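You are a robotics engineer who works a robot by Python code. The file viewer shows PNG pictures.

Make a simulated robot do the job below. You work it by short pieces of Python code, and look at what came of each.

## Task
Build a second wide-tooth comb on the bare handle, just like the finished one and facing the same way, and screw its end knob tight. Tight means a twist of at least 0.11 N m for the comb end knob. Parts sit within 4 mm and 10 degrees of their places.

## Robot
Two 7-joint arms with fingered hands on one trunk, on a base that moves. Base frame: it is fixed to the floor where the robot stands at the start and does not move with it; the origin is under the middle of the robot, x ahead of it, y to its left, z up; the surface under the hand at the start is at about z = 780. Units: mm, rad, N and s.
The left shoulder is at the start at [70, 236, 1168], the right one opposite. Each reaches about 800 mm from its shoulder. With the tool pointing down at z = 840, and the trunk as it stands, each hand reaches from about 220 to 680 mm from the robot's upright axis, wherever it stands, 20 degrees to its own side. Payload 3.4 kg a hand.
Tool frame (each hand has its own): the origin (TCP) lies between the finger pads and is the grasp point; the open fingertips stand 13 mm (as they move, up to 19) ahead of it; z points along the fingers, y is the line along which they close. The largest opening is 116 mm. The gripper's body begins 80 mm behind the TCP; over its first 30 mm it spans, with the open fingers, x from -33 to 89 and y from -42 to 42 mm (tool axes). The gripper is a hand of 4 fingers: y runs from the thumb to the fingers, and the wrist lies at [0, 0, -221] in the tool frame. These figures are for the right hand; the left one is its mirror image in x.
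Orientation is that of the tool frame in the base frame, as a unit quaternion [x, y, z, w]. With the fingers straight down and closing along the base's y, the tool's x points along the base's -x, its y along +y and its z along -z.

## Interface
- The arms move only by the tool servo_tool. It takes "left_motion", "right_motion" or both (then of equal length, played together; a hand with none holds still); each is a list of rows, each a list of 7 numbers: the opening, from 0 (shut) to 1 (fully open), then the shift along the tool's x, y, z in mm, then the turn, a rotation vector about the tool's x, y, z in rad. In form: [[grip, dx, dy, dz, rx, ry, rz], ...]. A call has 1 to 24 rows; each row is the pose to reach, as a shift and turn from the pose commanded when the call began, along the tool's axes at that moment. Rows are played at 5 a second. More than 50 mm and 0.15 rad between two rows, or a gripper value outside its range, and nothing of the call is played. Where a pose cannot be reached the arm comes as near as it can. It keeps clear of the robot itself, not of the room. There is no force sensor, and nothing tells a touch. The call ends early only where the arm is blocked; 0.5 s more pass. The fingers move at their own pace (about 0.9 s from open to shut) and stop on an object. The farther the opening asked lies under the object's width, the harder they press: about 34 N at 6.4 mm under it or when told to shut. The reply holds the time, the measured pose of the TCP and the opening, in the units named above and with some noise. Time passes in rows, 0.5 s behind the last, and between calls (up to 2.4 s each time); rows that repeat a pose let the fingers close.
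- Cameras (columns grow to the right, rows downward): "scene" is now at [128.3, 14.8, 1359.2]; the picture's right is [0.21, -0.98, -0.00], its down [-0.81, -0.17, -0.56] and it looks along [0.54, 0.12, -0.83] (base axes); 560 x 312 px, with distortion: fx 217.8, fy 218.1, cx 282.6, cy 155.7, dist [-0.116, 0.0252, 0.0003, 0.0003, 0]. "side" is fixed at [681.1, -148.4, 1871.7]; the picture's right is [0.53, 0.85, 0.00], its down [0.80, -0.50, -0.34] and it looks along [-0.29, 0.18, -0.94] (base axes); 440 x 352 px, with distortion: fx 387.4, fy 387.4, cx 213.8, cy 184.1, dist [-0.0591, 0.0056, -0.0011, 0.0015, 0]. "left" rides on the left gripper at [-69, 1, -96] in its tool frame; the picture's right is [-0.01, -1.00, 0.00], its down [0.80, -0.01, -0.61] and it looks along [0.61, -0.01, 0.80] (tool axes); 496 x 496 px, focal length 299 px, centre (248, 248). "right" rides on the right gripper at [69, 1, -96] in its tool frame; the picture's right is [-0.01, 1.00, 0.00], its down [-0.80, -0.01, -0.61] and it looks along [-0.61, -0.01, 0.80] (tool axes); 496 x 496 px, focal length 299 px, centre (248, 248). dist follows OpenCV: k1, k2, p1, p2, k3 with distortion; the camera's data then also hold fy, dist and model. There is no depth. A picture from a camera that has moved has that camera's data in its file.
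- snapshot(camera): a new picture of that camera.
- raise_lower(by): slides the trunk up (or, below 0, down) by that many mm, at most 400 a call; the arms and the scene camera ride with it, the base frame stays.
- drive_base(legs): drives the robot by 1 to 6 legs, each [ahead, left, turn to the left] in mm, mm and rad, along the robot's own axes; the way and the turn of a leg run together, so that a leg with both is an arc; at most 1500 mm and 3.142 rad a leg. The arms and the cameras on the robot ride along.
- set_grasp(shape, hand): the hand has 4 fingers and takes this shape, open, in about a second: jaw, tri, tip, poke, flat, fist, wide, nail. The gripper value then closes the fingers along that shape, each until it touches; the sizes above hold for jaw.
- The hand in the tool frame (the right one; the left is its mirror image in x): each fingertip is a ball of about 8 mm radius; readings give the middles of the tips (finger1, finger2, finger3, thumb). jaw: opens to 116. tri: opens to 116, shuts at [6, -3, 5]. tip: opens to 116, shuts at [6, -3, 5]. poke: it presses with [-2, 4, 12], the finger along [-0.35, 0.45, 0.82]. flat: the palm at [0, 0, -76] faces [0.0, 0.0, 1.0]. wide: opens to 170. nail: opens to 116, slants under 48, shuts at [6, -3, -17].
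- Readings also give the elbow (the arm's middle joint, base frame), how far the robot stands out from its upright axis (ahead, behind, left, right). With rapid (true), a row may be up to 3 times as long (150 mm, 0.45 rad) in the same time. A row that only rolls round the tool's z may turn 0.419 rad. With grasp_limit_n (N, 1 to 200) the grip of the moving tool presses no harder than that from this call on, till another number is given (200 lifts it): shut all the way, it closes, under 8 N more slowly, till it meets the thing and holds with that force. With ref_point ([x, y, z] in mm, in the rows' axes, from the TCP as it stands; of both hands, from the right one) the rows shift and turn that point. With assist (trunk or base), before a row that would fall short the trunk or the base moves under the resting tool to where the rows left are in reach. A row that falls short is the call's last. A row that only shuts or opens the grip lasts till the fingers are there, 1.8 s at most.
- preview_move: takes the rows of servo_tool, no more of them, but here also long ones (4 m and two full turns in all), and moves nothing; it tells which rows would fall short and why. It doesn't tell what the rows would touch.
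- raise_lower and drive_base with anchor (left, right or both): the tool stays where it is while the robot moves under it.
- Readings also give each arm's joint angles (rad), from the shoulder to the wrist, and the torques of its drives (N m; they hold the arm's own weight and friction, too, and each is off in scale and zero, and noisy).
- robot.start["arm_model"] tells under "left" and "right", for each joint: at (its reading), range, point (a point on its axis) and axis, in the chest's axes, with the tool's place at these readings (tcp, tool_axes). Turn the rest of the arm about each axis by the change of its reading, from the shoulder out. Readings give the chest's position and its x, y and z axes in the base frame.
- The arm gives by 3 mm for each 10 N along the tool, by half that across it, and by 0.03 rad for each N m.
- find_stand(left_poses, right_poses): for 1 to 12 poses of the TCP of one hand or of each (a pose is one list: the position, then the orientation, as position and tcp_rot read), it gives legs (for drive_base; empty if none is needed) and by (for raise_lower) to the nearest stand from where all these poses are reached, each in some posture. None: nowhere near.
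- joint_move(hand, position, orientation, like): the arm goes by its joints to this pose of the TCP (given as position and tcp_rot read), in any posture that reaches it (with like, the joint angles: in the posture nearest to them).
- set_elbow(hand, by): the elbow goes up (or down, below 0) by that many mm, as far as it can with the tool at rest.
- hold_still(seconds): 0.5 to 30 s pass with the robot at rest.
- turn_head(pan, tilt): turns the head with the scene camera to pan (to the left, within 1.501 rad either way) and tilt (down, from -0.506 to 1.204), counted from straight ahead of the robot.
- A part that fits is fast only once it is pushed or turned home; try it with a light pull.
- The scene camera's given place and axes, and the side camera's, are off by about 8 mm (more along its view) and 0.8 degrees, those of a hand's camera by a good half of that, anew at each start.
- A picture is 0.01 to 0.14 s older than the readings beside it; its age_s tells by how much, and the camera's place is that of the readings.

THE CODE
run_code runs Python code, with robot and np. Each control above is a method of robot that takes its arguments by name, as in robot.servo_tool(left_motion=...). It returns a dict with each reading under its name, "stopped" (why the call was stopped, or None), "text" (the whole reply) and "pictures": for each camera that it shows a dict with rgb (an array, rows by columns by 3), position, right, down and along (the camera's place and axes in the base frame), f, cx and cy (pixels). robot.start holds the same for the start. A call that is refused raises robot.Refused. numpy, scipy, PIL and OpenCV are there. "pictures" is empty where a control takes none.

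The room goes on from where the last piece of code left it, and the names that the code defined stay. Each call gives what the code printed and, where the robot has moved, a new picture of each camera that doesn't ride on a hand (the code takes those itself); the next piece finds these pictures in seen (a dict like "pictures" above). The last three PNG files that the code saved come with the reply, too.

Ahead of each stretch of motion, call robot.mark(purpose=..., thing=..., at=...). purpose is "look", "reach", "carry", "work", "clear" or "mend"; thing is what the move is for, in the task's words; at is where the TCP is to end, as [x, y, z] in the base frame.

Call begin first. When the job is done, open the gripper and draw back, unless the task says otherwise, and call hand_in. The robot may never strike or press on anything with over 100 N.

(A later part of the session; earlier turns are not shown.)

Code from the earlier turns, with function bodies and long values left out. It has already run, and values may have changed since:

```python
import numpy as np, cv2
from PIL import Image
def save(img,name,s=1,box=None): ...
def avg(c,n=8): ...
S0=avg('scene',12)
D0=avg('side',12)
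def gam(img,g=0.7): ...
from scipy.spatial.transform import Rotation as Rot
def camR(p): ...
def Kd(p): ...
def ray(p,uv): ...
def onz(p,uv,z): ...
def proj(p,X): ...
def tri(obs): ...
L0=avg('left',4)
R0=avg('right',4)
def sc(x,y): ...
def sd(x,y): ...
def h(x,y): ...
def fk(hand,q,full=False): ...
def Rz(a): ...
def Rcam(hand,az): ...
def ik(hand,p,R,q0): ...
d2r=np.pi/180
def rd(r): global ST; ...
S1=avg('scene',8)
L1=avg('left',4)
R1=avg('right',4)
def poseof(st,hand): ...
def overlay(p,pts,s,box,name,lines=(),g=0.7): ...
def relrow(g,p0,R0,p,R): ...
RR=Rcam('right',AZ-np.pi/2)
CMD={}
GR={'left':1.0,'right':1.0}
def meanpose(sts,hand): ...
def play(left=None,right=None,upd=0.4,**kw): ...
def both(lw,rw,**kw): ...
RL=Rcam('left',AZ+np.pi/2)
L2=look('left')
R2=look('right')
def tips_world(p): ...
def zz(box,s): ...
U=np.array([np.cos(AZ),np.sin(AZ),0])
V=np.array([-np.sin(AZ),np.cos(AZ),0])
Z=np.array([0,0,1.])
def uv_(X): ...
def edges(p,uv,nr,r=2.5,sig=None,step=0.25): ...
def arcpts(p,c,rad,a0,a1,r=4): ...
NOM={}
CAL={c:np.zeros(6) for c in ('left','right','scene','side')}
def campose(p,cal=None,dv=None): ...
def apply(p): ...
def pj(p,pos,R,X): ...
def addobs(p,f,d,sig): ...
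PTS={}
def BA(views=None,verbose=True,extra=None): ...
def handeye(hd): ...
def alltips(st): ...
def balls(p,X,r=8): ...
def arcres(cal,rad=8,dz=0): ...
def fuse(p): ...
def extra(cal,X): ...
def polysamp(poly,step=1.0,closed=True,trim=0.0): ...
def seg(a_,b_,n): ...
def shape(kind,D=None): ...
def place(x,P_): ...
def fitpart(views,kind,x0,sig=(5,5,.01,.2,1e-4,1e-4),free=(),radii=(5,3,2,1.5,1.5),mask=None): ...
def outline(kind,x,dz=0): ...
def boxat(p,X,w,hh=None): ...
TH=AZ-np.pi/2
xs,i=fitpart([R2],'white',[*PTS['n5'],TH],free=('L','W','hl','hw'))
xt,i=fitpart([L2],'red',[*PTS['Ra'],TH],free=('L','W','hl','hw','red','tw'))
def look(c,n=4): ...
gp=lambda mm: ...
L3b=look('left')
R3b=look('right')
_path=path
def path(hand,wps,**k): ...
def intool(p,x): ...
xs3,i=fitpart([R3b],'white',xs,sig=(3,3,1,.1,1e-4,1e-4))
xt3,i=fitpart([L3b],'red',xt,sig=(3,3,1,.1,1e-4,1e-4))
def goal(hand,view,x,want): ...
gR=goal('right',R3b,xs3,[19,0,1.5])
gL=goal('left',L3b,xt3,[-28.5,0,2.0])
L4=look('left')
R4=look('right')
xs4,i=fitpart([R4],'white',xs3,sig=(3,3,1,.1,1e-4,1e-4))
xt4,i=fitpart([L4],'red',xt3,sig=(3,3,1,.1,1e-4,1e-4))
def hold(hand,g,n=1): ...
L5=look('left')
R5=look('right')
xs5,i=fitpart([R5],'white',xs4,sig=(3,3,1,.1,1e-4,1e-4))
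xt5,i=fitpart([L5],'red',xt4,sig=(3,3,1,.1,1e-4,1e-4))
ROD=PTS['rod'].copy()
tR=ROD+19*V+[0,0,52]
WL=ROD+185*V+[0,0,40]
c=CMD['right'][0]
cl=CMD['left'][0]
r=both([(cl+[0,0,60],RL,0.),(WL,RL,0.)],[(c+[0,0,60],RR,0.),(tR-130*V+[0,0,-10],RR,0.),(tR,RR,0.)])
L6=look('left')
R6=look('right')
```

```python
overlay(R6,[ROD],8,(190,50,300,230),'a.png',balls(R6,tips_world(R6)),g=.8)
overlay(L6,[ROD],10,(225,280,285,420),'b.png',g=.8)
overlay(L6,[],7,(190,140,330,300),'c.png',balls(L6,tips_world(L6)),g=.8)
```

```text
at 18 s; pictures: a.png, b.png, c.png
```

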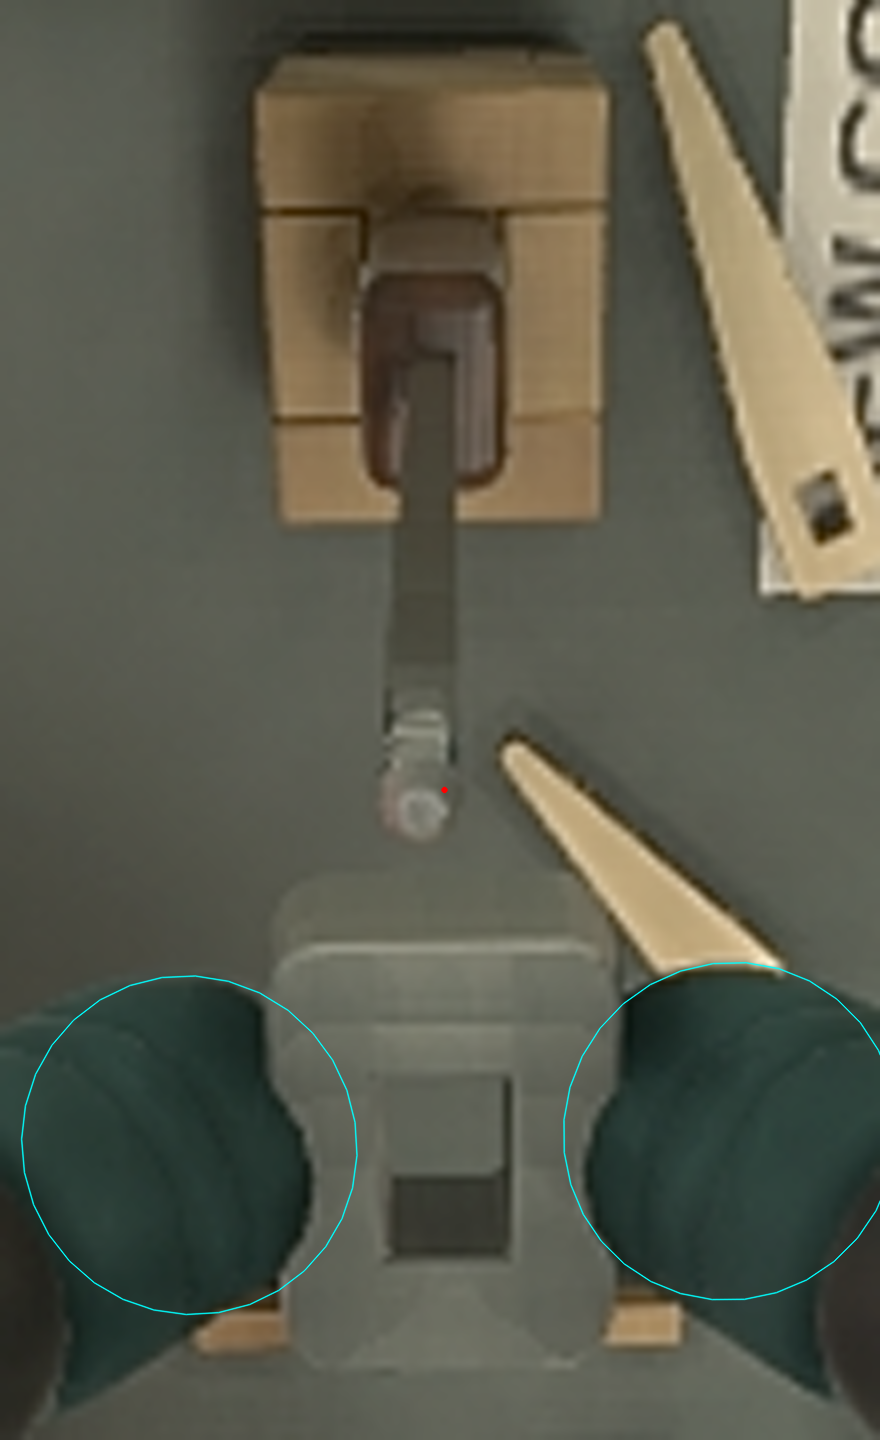

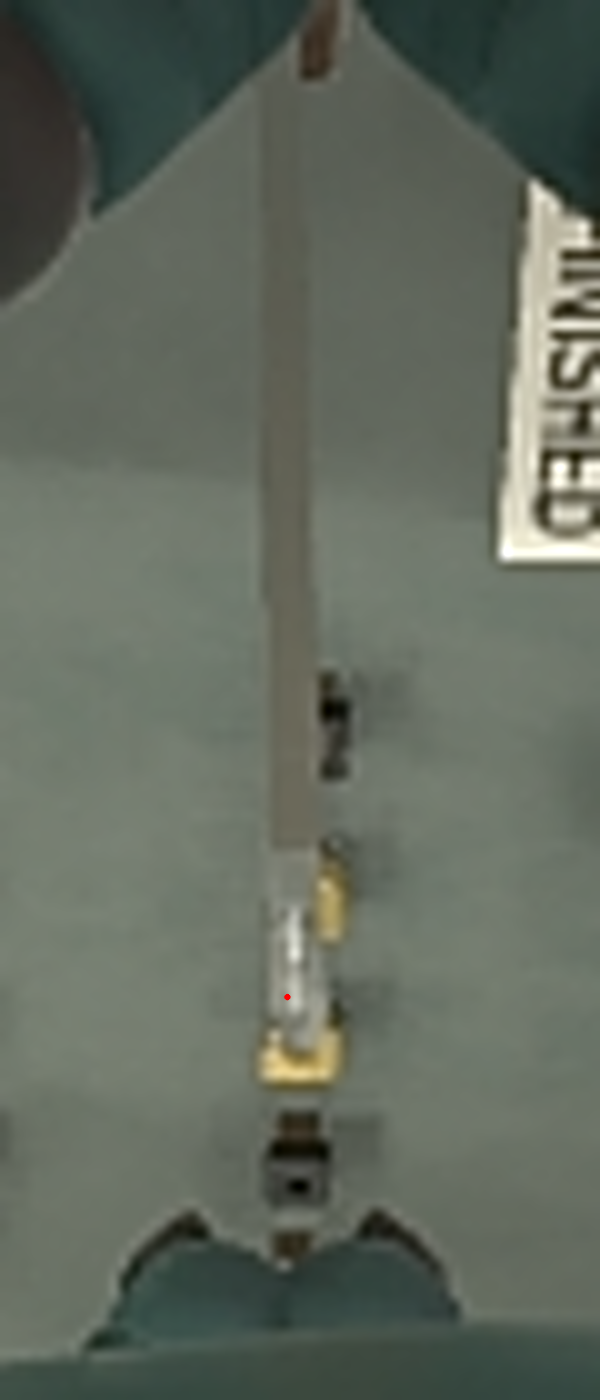

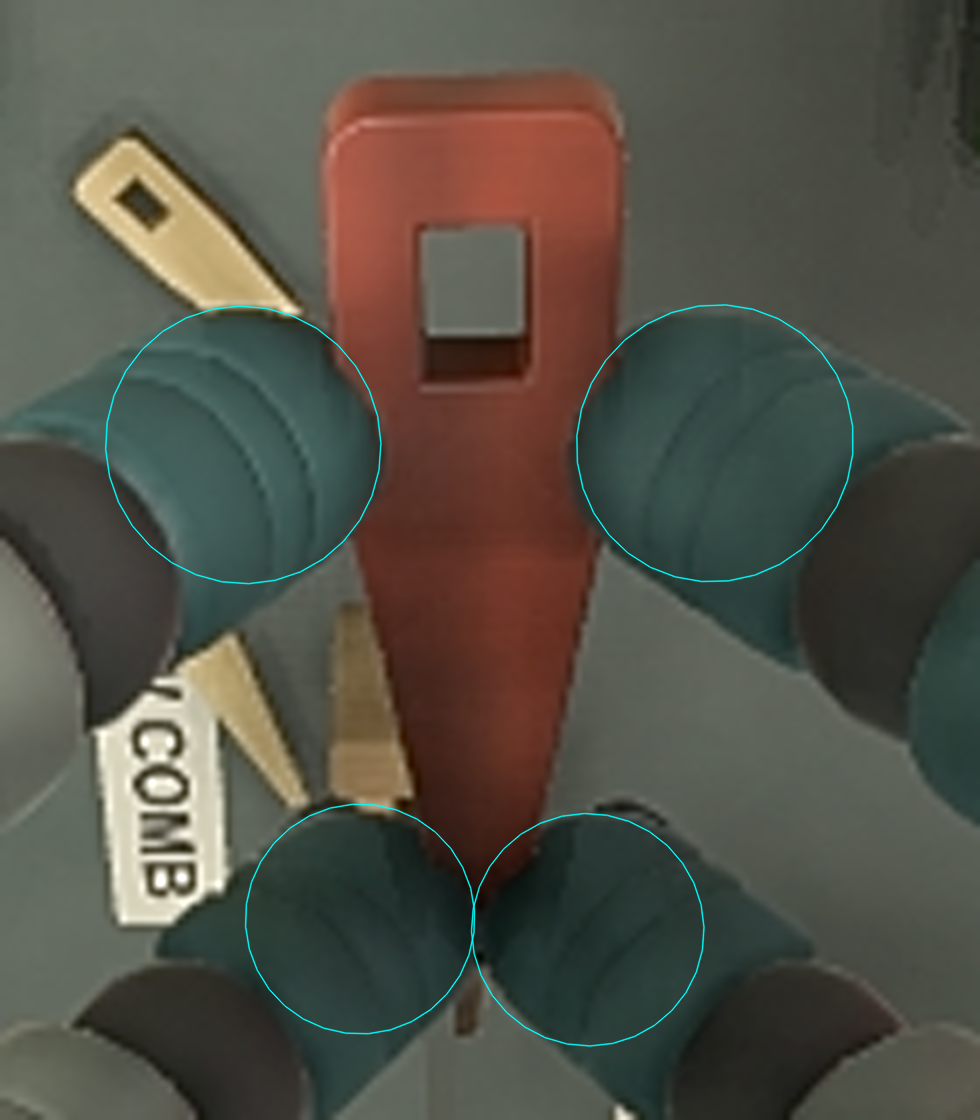

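```python
z8=zz((190,50),8); z10=zz((225,280),10)
addobs(R6,h,dict(D=(181,175),C=(123,377),B=(586,227),N2=(584,10),N3=(637,9),N4=(615,248),N1=(570,247),r1=(448,473),r3=(532,473)),.5)
addobs(L6,h,dict(G1=(336,185),G2=(690,185),r3=(454,174),r1=(570,174),r4=(457,247),r2=(566,248),A=(420,338),C=(904,324),n1=(422,708),n2=(428,741),n3=(431,769),n4=(434,795),f4=(510,795),N3=(414,545),N2=(439,543),F3=(550,671),F2=(574,671)),.5)
addobs(R6,z8,dict(rod=(422,812),k1=(257,94),k2=(610,91),k3=(600,521),k4=(283,521),ht=(433,382)),.3)
addobs(L6,z10,dict(rod=(299,1045)),.5)
z9=zz((215,110),9); z8b=zz((0,40),8)
addobs(L1,z9,dict(rod=(402,959),k4=(199,179),k1=(532,178),k2=(516,462),k3=(205,460),ht=(371,428)),.35)
addobs(L0,z8b,dict(k4=(563,189),k3=(688,497),ht=(655,378)),.6)
addobs(R3b,lambda *a:np.array(a),dict(n5=proj(R3b,xs3[:3])),.2); addobs(L3b,lambda *a:np.array(a),dict(Ra=proj(L3b,xt3[:3])),.2)
addobs(R4,lambda *a:np.array(a),dict(n5=proj(R4,xs4[:3])),.2); addobs(L4,lambda *a:np.array(a),dict(Ra=proj(L4,xt4[:3])),.2)
KIND=dict(A='wood',B='wood',C='wood',D='wood',G1='green',G2='green',G3='green',Ra='red',Rb='red',**{a_+str(i+1):k for a_ in 'nf' for i,k in enumerate(['black','yellow','yellow','black','white'])})
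HEAD={k:TH for k in KIND}; HEAD.update(A=-39.7*d2r,B=-62*d2r,C=-115*d2r,D=90*d2r)
for k,v,tipuv in (('B',R6,h(546,108)),('C',R6,h(136,293)),('D',R6,h(192,290))):
    a_=onz(v,v['obs'][k][0],799.5); b_=onz(v,tipuv,799.5); HEAD[k]=np.arctan2(*(b_-a_)[1::-1]); print(k,HEAD[k]/d2r)
def refine(p,keys):
    for k in keys:
        if k in KIND and k in p['obs']:
            X=onz(p,p['obs'][k][0],PTS[k][2]); x,i=fitpart([p],KIND[k],[*X,HEAD[k]],sig=(1,1,.01,.03,1e-4,1e-4),radii=(1.5,1.5,1.2))
            u=proj(p,x[:3]); d=u-p['obs'][k][0]
            if i['inl']>.6 and np.abs(d).max()<1.2: p['obs'][k]=(u,.25)
for p in (L0,L1,L2,L6,R0,R1,R2,R6): refine(p,list(p['obs']))
for p in (S0,S1,D0): p['obs']['rod']=(p['obs']['rod'][0],1.5)
for p,pp in ((R3b,None),(L3b,None)):
    pass
def campose(p,cal=None,dv=None):
    cal=CAL[p['cam']] if cal is None else cal
    dv=p.get('dv',np.zeros(6)) if dv is None else dv
    R=Rot.from_rotvec(cal[3:]).as_matrix()@p['R0']; pos=p['pos0']+p['R0'].T@cal[:3]
    piv=p['tool'][0] if 'tool' in p else pos
    dR=Rot.from_rotvec(dv[3:]).as_matrix()
    return piv+dv[:3]+dR@(pos-piv),R@dR.T
def toolof(p):
    dv=p.get('dv',np.zeros(6)); return p['tool'][0]+dv[:3],Rot.from_rotvec(dv[3:]).as_matrix()@p['tool'][1]
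def intool(p,x):
    pm,Rm=toolof(p); return Rm.T@(x[:3]-pm),Rm.T@Rz(x[3])@Rot.from_rotvec([x[4],x[5],0]).as_matrix()
BA(extra=extra)
for k in ['rod','ht','k1','k2','k3','k4','A','B','C','D','N1','F1','n5','n4','n3','Ra','G1']: print(k,PTS[k])
for hd in NOM: print(hd,handeye(hd)[0])
for p in (R6,L6,L1): print({k:(proj(p,PTS[k])-p['obs'][k][0]).round(1).tolist() for k in p['obs'] if k in PTS})
```

```text
B -59.17807189652758
C -110.68597902901439
D 84.81103467185865
left [ -4.2   -2.51 -12.09] [ 1.15 -0.6  -5.71] +- [0.27 0.26 0.39]
right [ 0.16  1.42 -4.28] [-4.66  1.61  0.29] +- [0.29 0.26 0.4 ]
scene [-5.92  0.49 -0.1 ] [-14.27   5.23 -10.15] +- [1.34 1.6  0.74]
side [6.7  1.11 7.54] [ 2.96  5.89 -6.  ] +- [5.85 5.64 3.01]
scene 27 rms 0.53 dv [ 0.07 -0.26  0.23] [-0.49 -0.71 -0.63]
side 26 rms 0.26 dv [ 0.01  0.03 -0.03] [-0.09  0.02 -0.04]
left 17 rms 0.22 dv [-0.13  0.58 -0.11] [0.65 0.26 0.29]
right 10 rms 0.15 dv [ 0.06  0.16 -0.01] [ 0.15 -0.15 -0.31]
scene 27 rms 0.41 dv [ 0.02 -0.18  0.4 ] [-0.59 -0.65 -0.23]
left 27 rms 0.20 dv [-0.51  0.1   0.4 ] [-0.07  0.43 -1.34]
right 16 rms 0.29 dv [ 0.34 -0.06  0.26] [-0.26 -0.54 -0.24]
left 16 rms 0.26 dv [ 0.36 -0.01 -0.57] [0.27 0.18 0.54]
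right 8 rms 0.06 dv [ 0.09 -0.31 -0.95] [-1.16  0.   -0.59]
left 1 rms 0.01 dv [-0.33  0.1  -0.07] [0.   0.05 0.06]
right 1 rms 0.01 dv [-0.16  0.2   0.09] [ 0.02  0.02 -0.01]
left 1 rms 0.02 dv [-0.07 -0.62  0.28] [0.03 0.01 0.03]
right 1 rms 0.00 dv [-0.04  0.02  0.01] [-0.  0. -0.]
left 18 rms 0.57 dv [ 0.12  0.35 -0.28] [ 0.86 -0.55  0.82]
right 15 rms 0.15 dv [ 0.16 -0.11  0.35] [-0.21  0.35  0.71]
rod [ 433.23  166.16 1016.92]
ht [433.37 165.88 882.62]
k1 [456.33 145.63 840.45]
k2 [415.88 140.55 841.51]
k3 [410.19 186.62 841.72]
k4 [450.02 191.7  840.19]
A [366.07 270.7  797.83]
B [374.58 190.93 797.99]
C [662.46 318.68 797.4 ]
D [599.7  190.23 798.54]
N1 [380.8  204.43 792.47]
F1 [521.8   51.66 792.97]
n5 [ 419.96 -360.32  808.34]
n4 [ 412.16 -300.39  804.95]
n3 [ 404.59 -240.96  805.5 ]
Ra [422.37 517.56 805.1 ]
G1 [318.19 353.1  805.63]
left [ -78.29    5.29 -104.08]
right [  70.46    1.17 -100.27]
{'D': [-0.1, -0.0], 'C': [0.1, 0.0], 'B': [0.1, 0.2], 'N2': [0.1, -0.2], 'N3': [0.2, -0.3], 'N4': [-0.3, -0.3], 'N1': [-0.1, 0.2], 'r1': [0.2, 0.2], 'r3': [-0.1, -0.1], 'rod': [-0.0, -0.0], 'k1': [-0.0, -0.1], 'k2': [-0.0, -0.0], 'k3': [-0.1, -0.0], 'k4': [0.1, 0.1], 'ht': [0.0, 0.0]}
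{'G1': [-0.1, -0.0], 'G2': [-0.1, 0.1], 'r3': [0.2, 0.2], 'r1': [0.3, -0.1], 'r4': [0.0, -0.0], 'r2': [-0.3, -0.3], 'A': [-0.0, -0.1], 'C': [0.1, 0.0], 'n1': [-0.2, 0.0], 'n2': [0.1, -0.0], 'n3': [-0.2, 0.6], 'n4': [0.0, -0.0], 'f4': [0.1, -0.2], 'N3': [-0.3, -0.7], 'N2': [3.0, 0.0], 'F3': [-0.3, 0.6], 'F2': [0.9, 0.2], 'rod': [0.0, -0.2]}
{'f1': [0.1, 0.0], 'n2': [0.0, 0.1], 'A': [-0.0, 0.1], 'B': [0.0, 0.0], 'G1': [-0.1, -0.0], 'G2': [-0.2, -0.0], 'G3': [0.1, -0.1], 'r1': [0.4, -0.1], 'r2': [0.3, -0.2], 'r4': [0.0, -0.4], 'r3': [-0.0, 0.2], 'r5': [-0.1, 0.3], 'r6': [-0.1, -0.1], 'N1': [0.1, -0.2], 'N2': [-0.1, 0.2], 'N3': [0.3, -0.1], 'N4': [0.1, -0.1], 'F1': [0.0, -0.0], 'F2': [-0.1, 0.2], 'F3': [-1.1, -0.1], 'F4': [0.0, -0.1], 'rod': [-0.0, 0.2], 'k4': [0.2, 0.0], 'k1': [-0.1, 0.0], 'k2': [-0.1, 0.1], 'k3': [-0.1, 0.0], 'ht': [0.0, 0.1]}
at 18 s; pictures: none, as the robot has not moved
```

```python
ROD=PTS['rod'].copy()
def offtips(p,u,P_):
    m=np.ones(len(u))
    for t in tips_world(p):
        m*=np.linalg.norm(u-proj(p,t),axis=1)>299*8.6/np.linalg.norm(t-p['position'])
    return m
def gain(p,k=3.):
    q=dict(p); q.pop('_f',None); edges(q,np.array([[50.,50]]),np.array([[1.,0]])); q['_f']=q['_f']*k; return q
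def inhand(p,kind,t0,head0=None,sig=(1.5,1.5,.7,.06,.01,.03),radii=(4,2.5,1.5,1.5)):
    pm,Rm=toolof(p); X=pm+Rm@np.array(t0,float)
    if head0 is None: head0=np.arctan2(Rm[1,0],Rm[0,0])
    x,i=fitpart([gain(p)],kind,[*X,head0],sig=sig,mask=offtips,radii=radii)
    t,Rt=intool(p,x); print(kind,'world',x[:3],'head %.1f roll %.1f pitch %.1f'%tuple(x[3:]/d2r),'tool',t,i['inl'],i['med'])
    return x,t,Rt
x6,t6,Rt6=inhand(R6,'white',[19,-.5,.6])
y6,u6,Ru6=inhand(L6,'red',[-27.5,.5,2.8])
print(toolof(R6)[0],Rot.from_matrix(toolof(R6)[1]@RR.T).as_rotvec()*1000, CMD['right'][0])
Image.fromarray(np.hstack([overlay(R6,[],8,(205,150,290,275),None,outline('white',x6)+outline('white',x6,-8)),overlay(L6,[],8,(215,145,300,270),None,outline('red',y6)+outline('red',y6,-6))])).save('a.png')
```

```text
white world [ 431.51  166.1  1064.88] head -82.8 roll 0.0 pitch 1.5 tool [19.18 -0.41  0.31] 0.69 0.17
red world [ 403.89  375.39 1049.6 ] head -80.8 roll -0.0 pitch -0.3 tool [-27.98   0.93   3.04] 0.68 0.2
[ 428.7   185.08 1065.16] [-2.91  6.91 -1.43] [ 428.98  184.72 1065.09]
at 18 s; pictures: a.png
```

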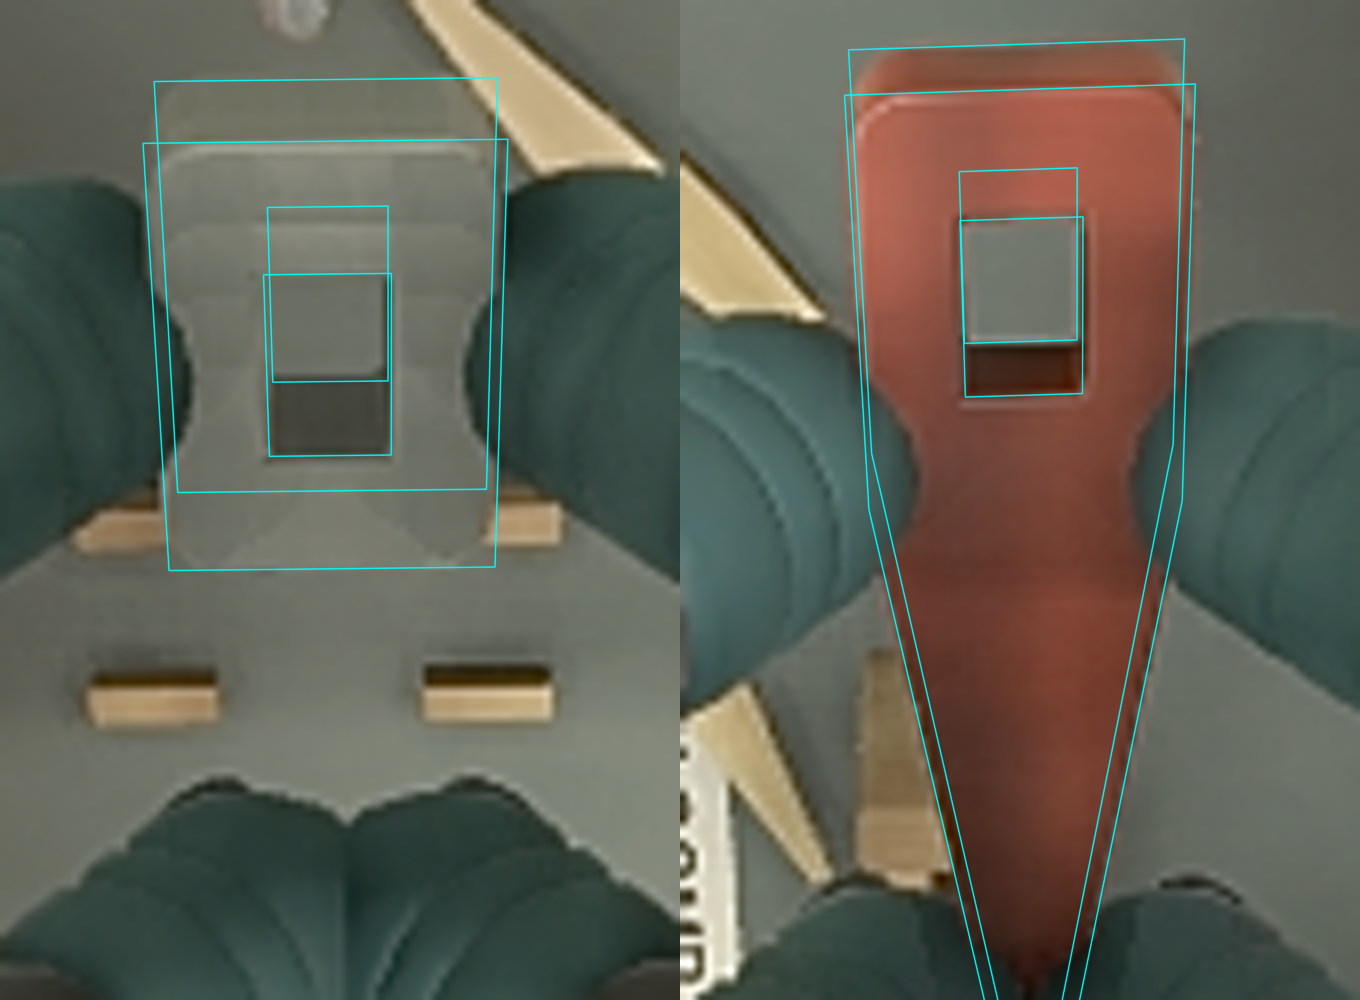

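```python
THK=dict(white=8.,black=5.5,yellow=5.5,red=6.,wood=6.,green=6.)
d=np.array([ROD[0],ROD[1],ROD[2]+3+8])-x6[:3]
robot.mark(purpose='carry',thing='white spacer',at=(CMD['right'][0]+d).tolist())
r=play(right=path('right',[(CMD['right'][0]+d,CMD['right'][1],0.)],n=4),upd=0)
R7=look('right',8);L7=look('left',8)
x7,t7,Rt7=inhand(R7,'white',t6)
def rodlines(c=None):
    c=ROD if c is None else c; an=np.linspace(0,2*np.pi,25); circ=np.outer(np.cos(an),U)+np.outer(np.sin(an),V)
    L=[c+1.55*circ,c-1.8*Z+2.45*circ]
    for su in(-1,1):
        for sv in(-1,1): L.append(np.array([c+2.5*su*U+4*sv*V-22*Z,c+2.5*su*U+4*sv*V-134.3*Z]))
    return L
overlay(R7,[PTS[k] for k in('k1','k2','k3','k4')],8,(195,50,295,230),'a.png',outline('white',x7)+rodlines(),g=.8)
overlay(L7,[],12,(215,340,295,420),'b.png',outline('white',x7)+outline('white',x7,-8)+rodlines(),g=.7)
overlay(L7,[],12,(215,340,295,420),'c.png',g=.7)
```

```text
right at [ 430.4  185.3 1027.5] err [-0.3   0.52 -0.62] mrad [-3.  5. -0.] open 8.9
white world [ 434.16  166.07 1027.98] head -83.0 roll 0.0 pitch 0.9 tool [19.29 -0.43  0.01] 0.73 0.1
at 19 s; pictures: scene, side, a.png, b.png, c.png
```

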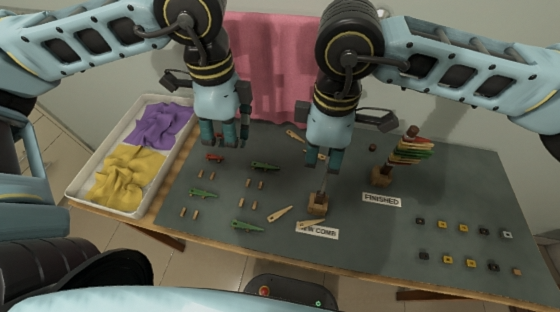

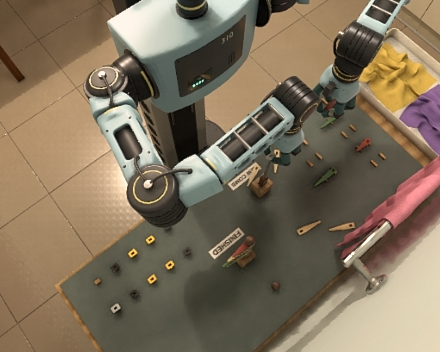

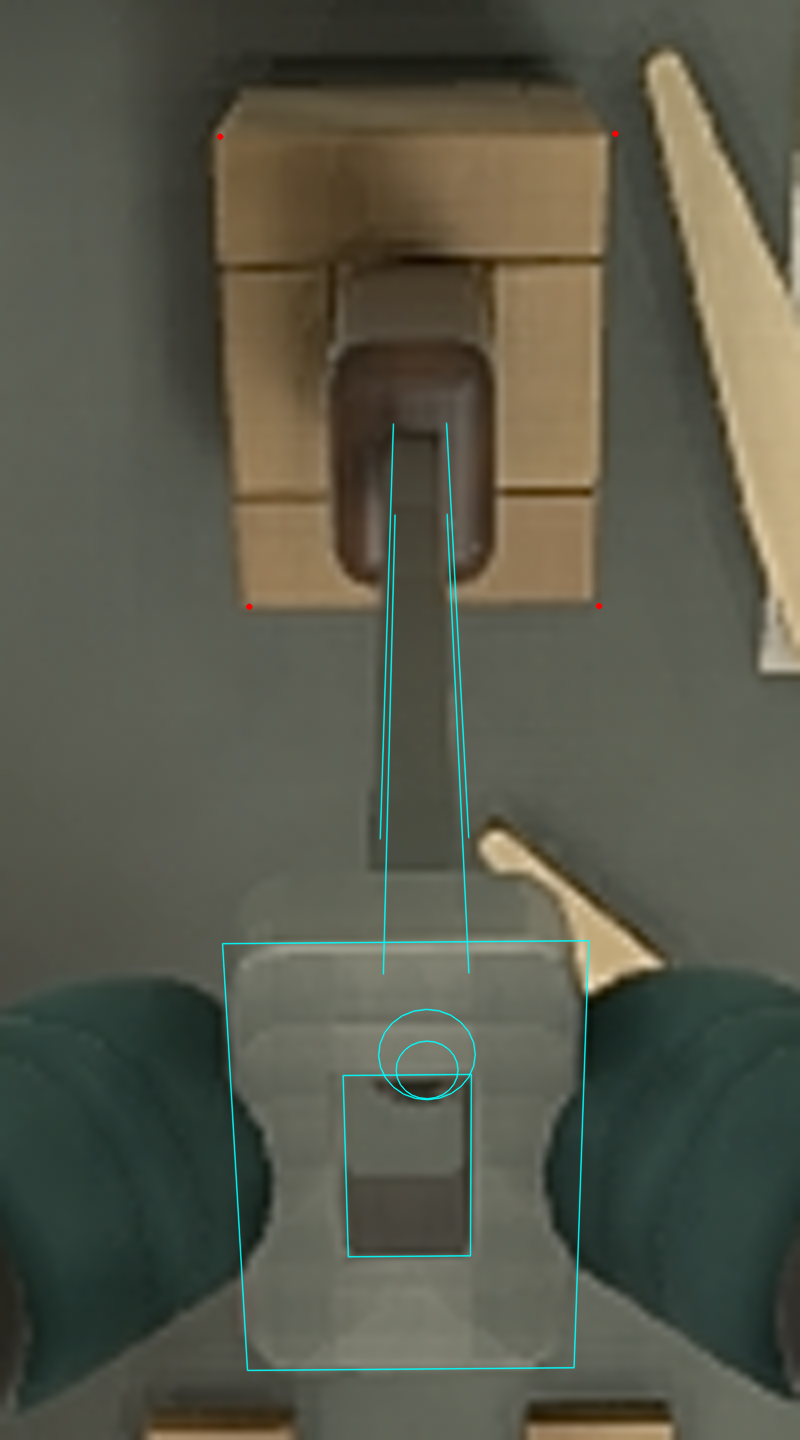

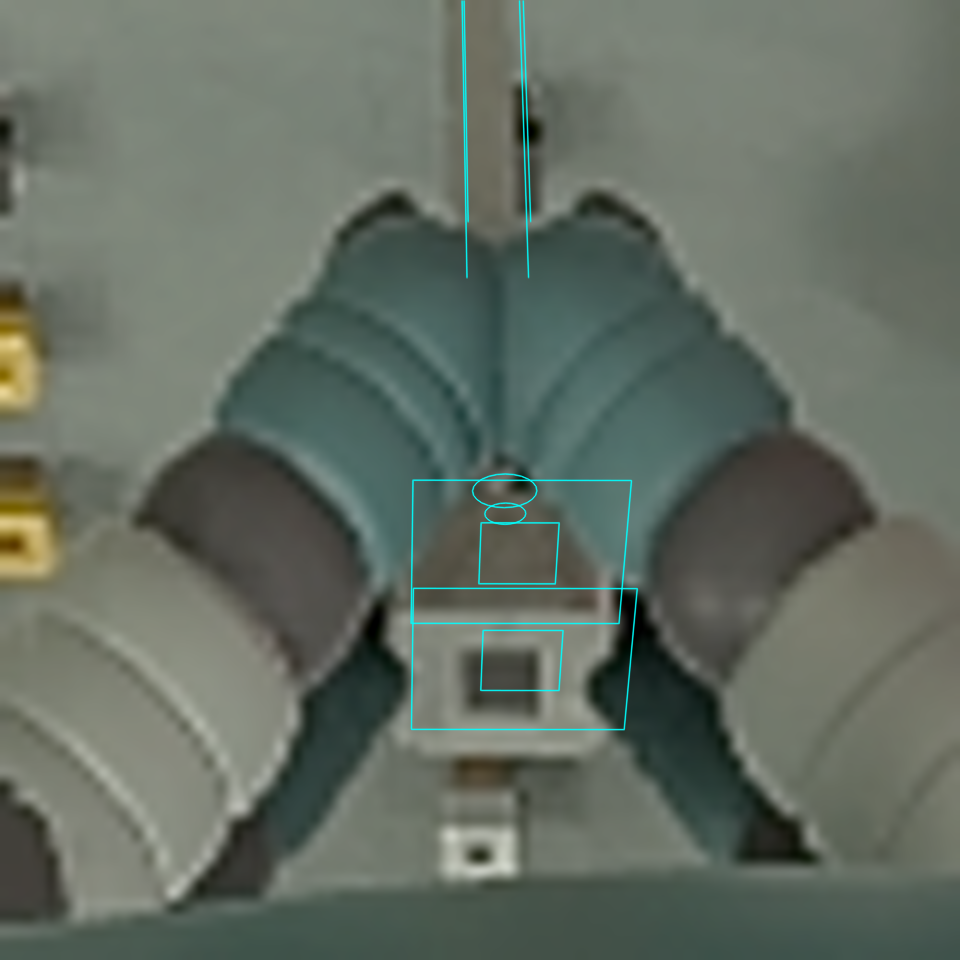

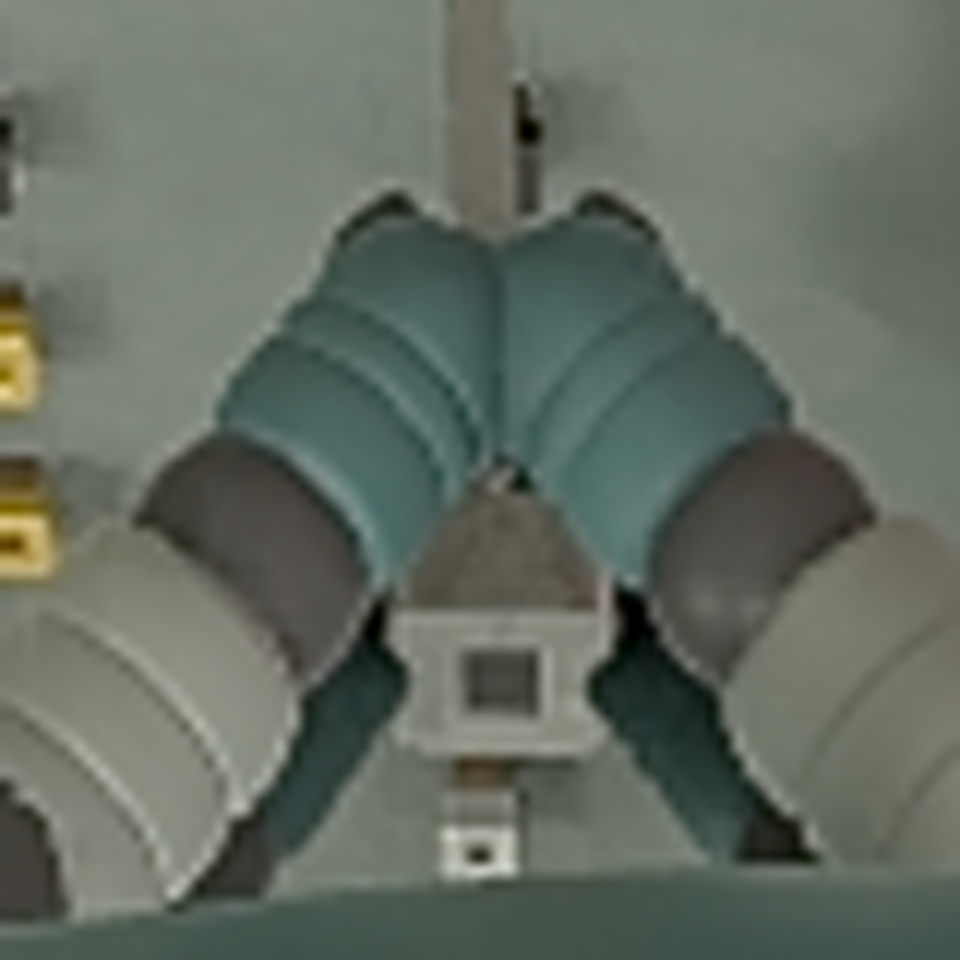

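```python
c,Rc=CMD['right']; c=c-0.2*U
robot.mark(purpose='carry',thing='white spacer',at=(c-[0,0,35]).tolist())
r=play(right=[(c-[0,0,z],Rc,0.) for z in (2,5,9,14,20,26,31,35)],upd=0); print(ST['right_fingertips'])
R8=look('right',8);L8=look('left',8)
x8,t8,Rt8=inhand(R8,'white',t7)
overlay(R8,[PTS[k] for k in('k1','k2','k3','k4')],6,(185,50,305,260),'a.png',outline('white',x8)+rodlines(),g=.8)
overlay(L8,[],8,(205,290,305,420),'b.png',g=.7)
```

```text
right at [430.8 185.7 994.6] err [0.3  0.95 1.48] mrad [-3.  5. -0.] open 8.7
[[19.2, 11.4, 4.3], [-19.3, 5.0, 3.9], [-18.7, -5.2, 3.8], [19.5, -13.7, 3.9]]
white world [435.1  165.77 994.08] head -83.9 roll 0.0 pitch 1.2 tool [19.52 -1.48 -0.16] 0.41 0.25
at 21 s; pictures: scene, side, a.png, b.png
```

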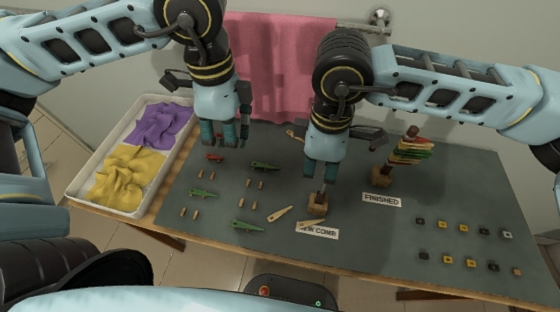

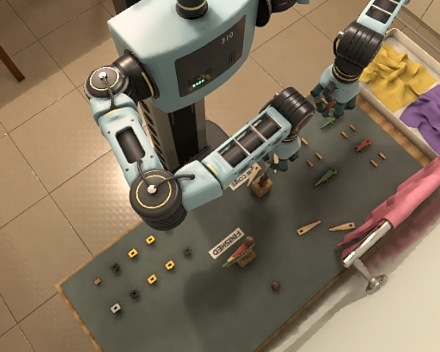

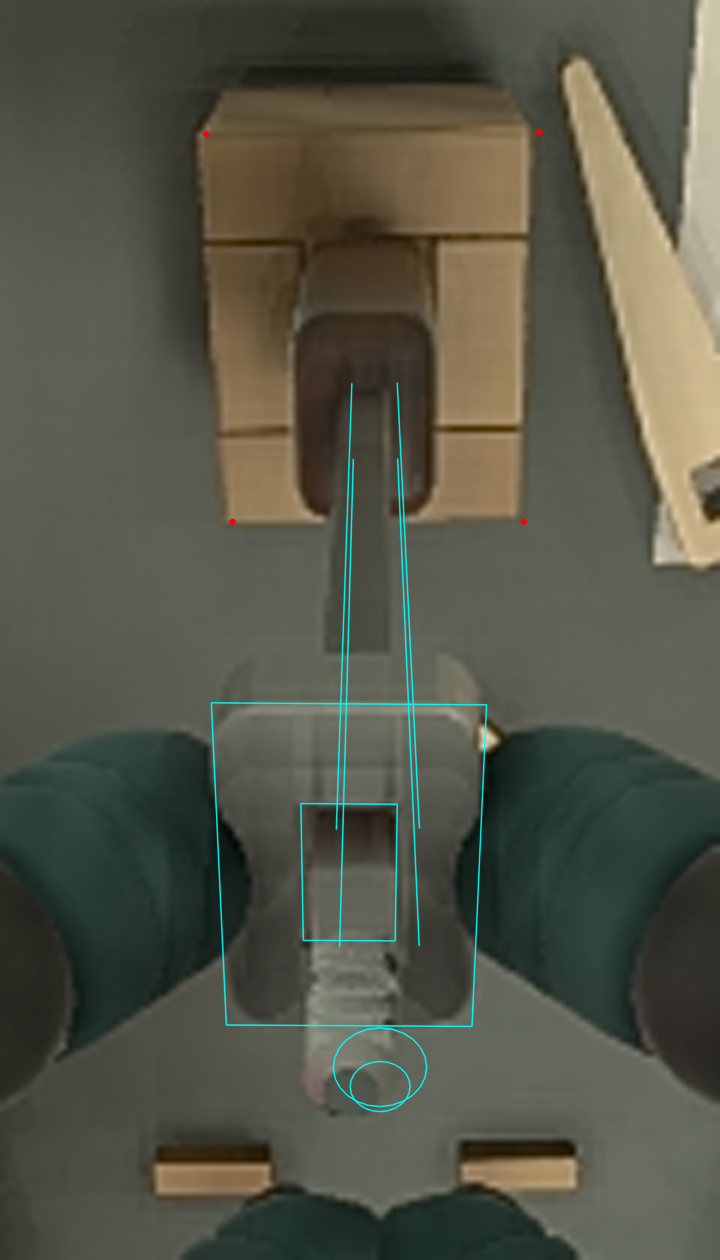

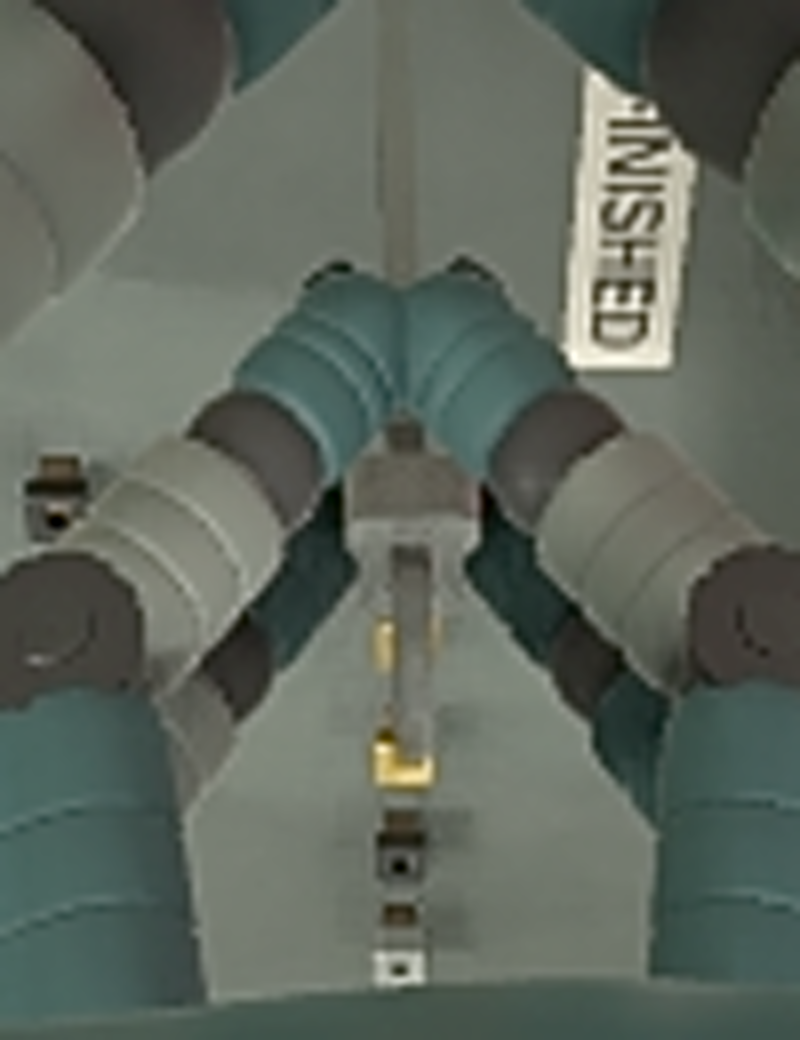

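```python
c,Rc=CMD['right']; c=c+0.5*U
robot.mark(purpose='carry',thing='white spacer',at=(c-[0,0,42]).tolist())
r=play(right=[(c-[0,0,z],Rc,0.) for z in (6,16,27,37,42)],upd=0); print(ST['right_fingertips'])
R9=look('right',4)
robot.mark(purpose='clear',thing='white spacer',at=CMD['right'][0].tolist())
r=play(right=hold('right',gp(28)),upd=0); print(ST['right_fingertips'])
R10=look('right',4);L10=look('left',4)
Image.fromarray(np.hstack([overlay(R9,[],3,(150,50,350,430),None,rodlines(),g=.8),overlay(R10,[],3,(150,50,350,430),None,g=.8)])).save('a.png')
overlay(L10,[],5,(175,230,335,420),'b.png',g=.7)
```

```text
right at [431.2 187.  950.1] err [ 0.2   2.19 -1.02] mrad [-3.  5. -0.] open 8.7
[[19.2, 11.4, 4.3], [-19.3, 5.0, 3.9], [-18.7, -5.2, 3.8], [19.5, -13.7, 3.9]]
right at [431.3 187.  950.1] err [ 0.3   2.19 -1.02] mrad [-5.  3. -0.] open 29.2
[[18.5, 21.9, 4.2], [-18.4, 21.7, 5.4], [-18.8, -22.0, 5.3], [18.2, -21.6, 3.4]]
at 24 s; pictures: scene, side, a.png, b.png
```

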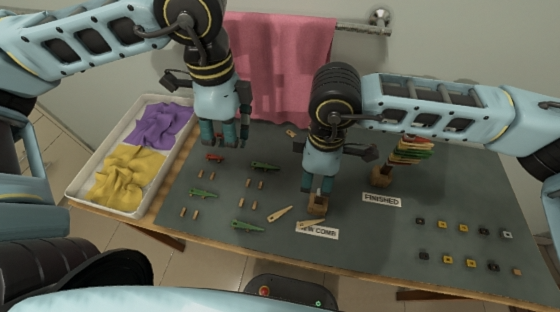

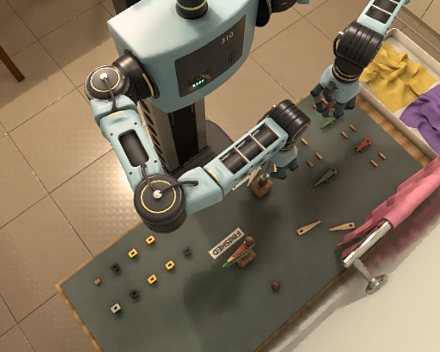

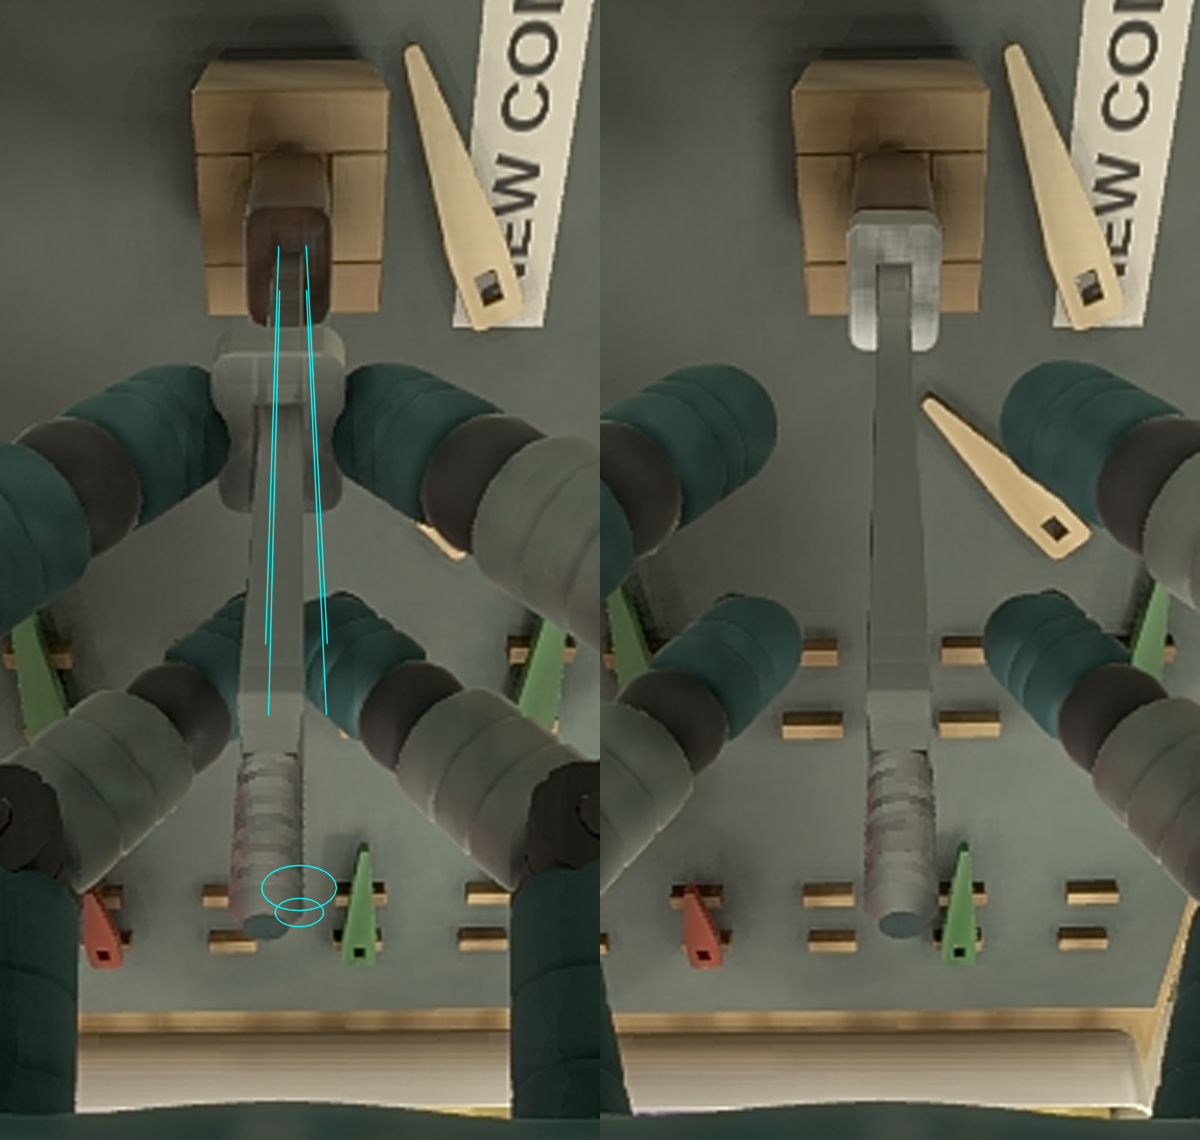

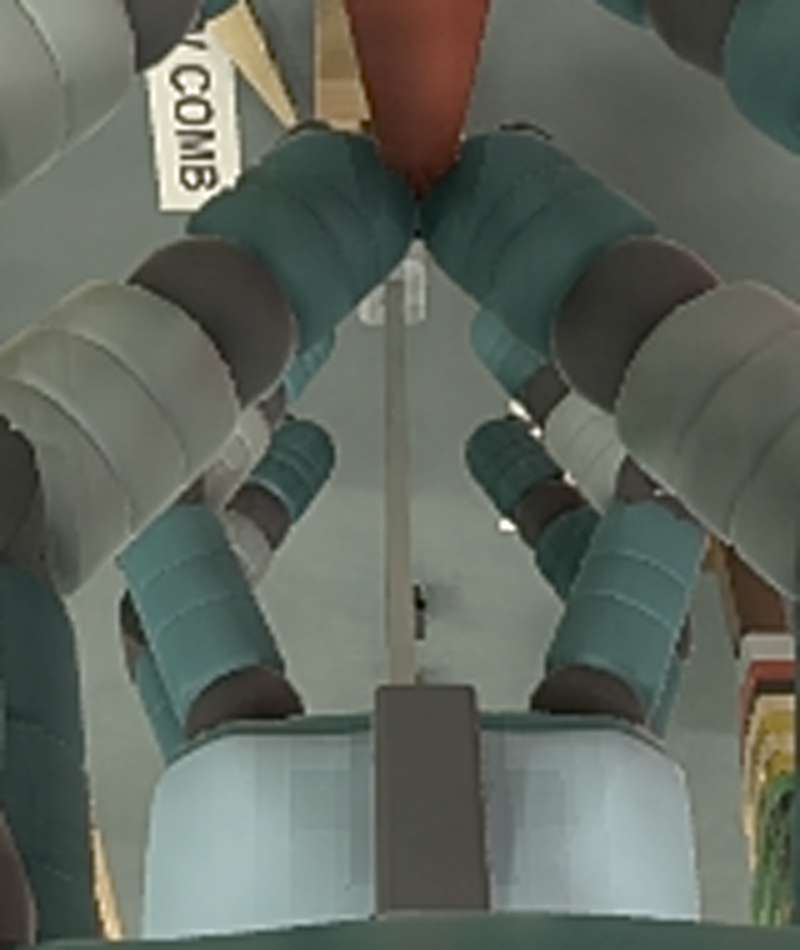

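```python
def aim(hand,view,x,target,head=None,level=False):
    "commanded pose that brings the held part's hole to target, heading as the finished comb"
    pm,Rm=toolof(view); pc,Rc=CMD[hand]
    dR=Rz(((TH if head is None else head)-x[3]+np.pi)%(2*np.pi)-np.pi)
    if level: dR=Rz(TH if head is None else head)@(Rz(x[3])@Rot.from_rotvec([x[4],x[5],0]).as_matrix()).T
    return np.array(target)-dR@(x[:3]-pm)+(pc-pm),dR@Rc
def delay(hand,x,n): return hold(hand,GR[hand],n)+list(x)
y6,u6,Ru6=inhand(L10,'red',u6)
pL,RLc=aim('left',L10,y6,ROD+[0,0,50])
c,Rc=CMD['right']; tgt=PTS['n1']+19*V; tgt[2]=829
wr=path('right',[(c+[0,0,88],Rc,gp(28)),(c-110*V+[0,0,80],RR,gp(28)),(tgt+[0,0,60],RR,gp(28)),(tgt,RR,gp(28))])
wl=delay('left',path('left',[(pL,RLc,0.)],n=9),4)
print(len(wr),len(wl),[round((a_[0]-b_[0])@V) for a_,b_ in zip(wl,wr)])
robot.mark(purpose='carry',thing='red tooth',at=pL.tolist())
r=play(wl,wr)
L11=look('left',8);R11=look('right',4)
y11,u11,_=inhand(L11,'red',u6)
overlay(L11,[PTS[k] for k in('k1','k2','k3','k4')],8,(205,45,305,205),'a.png',outline('red',y11)+rodlines(),g=.8)
xs,i=fitpart([gain(R11,2)],'black',[*PTS['n1'],TH],sig=(3,3,1,.05,1e-4,1e-4),mask=offtips); print(xs,i,intool(R11,xs)[0])
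overlay(R11,[],4,(140,120,360,260),'b.png',outline('black',xs)+outline('black',xs,-5.5)+balls(R11,tips_world(R11)),g=.7)
```

```text
red world [ 402.17  375.75 1050.96] head -80.9 roll -0.0 pitch -0.2 tool [-27.98   0.92   3.07] 0.7 0.18
14 13 [165, 165, 172, 207, 235, 248, 249, 248, 248, 248, 247, 243, 233]
left at [ 431.5  196.6 1064.9] err [-6.88 57.8  -4.51] mrad [ 2.  1. 10.] open 10.1
right at [406.5 -48.2 933.1] err [ 19.71  54.84 104.1 ] mrad [ 3.  3. -1.] open 28.8
STOPPED t: 26.8
left_position: [431.5, 196.6, 1064.9]
left_tcp_rot: [0.743, -0.669, -0.001, 0.0]
left_opening: 10.1
left_shape: tip
left_fingertips: [[-18.6, 14.1, 3.8], [19.3, 7.7, 4.9], [18.8, -8.0, 3.3], [-18.7, -13.3, 4.0]]
left_joint angles: [1.906, 0.398, -1.513, 1.906, -1.216, 1.642, 1.506]
left_joint torques: [9.8, 0.86, 8.1, -3.22, -0.09, 0.08, -0.07]
left_elbow: [349.7, 489.1, 1255.6]
right_position: [406.5, -48.2, 933.1]
right_tcp_rot: [0.75, -0.661, -0.002, 0.0]
right_opening: 28.8
right_shape: tip
right_fingertips: [[18.5, 21.9, 4.2], [-18.4, 21.7, 5.4], [-18.8, -22.0, 5.3], [18.2, -21.6, 3.4]]
right_joint angles: [1.52, 1.33, -1.569, 2.517, -1.614, 1.553, 1.189]
right_joint torques: [6.61, -0.27, 4.62, 0.42, 0.07, 0.06, -0.08]
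right_elbow: [302.2, -332.5, 1162.4]
right hand out of reach, approached as far as the arm can: row 10 (row 10: joint 4 at its end (1 is at the shoulder); short by 11.0 mm and 0.0 rad)
left joints allow a turn about the tool's z of: [4.538, -2.269]
right joints allow a turn about the tool's z of: [1.745, -4.189]
trunk travel left (down, up): [-675.0, 265.0]
robot x, y, heading: [72.2, 135.0, 0.128]
stands out: [414.0, 263.0, 369.0, 556.0]
chest position: [77.3, 136.4, 1166.2]
chest axes: [[0.9918, 0.1281, -0.0021], [-0.1281, 0.9918, 0.0012], [0.0022, -0.001, 1.0]]
head pan, tilt: [0.213, 0.977]
red world [ 427.22  224.27 1062.39] head -82.3 roll 0.1 pitch 0.2 tool [-28.19   0.75   2.87] 0.66 0.14
[ 389.78 -121.76  805.68   -1.42   -0.      0.  ] {'D': {}, 'inl': 0.61, 'med': 0.26} [ 70.52  26.14 127.83]
at 27 s; pictures: scene, side, a.png, b.png
```

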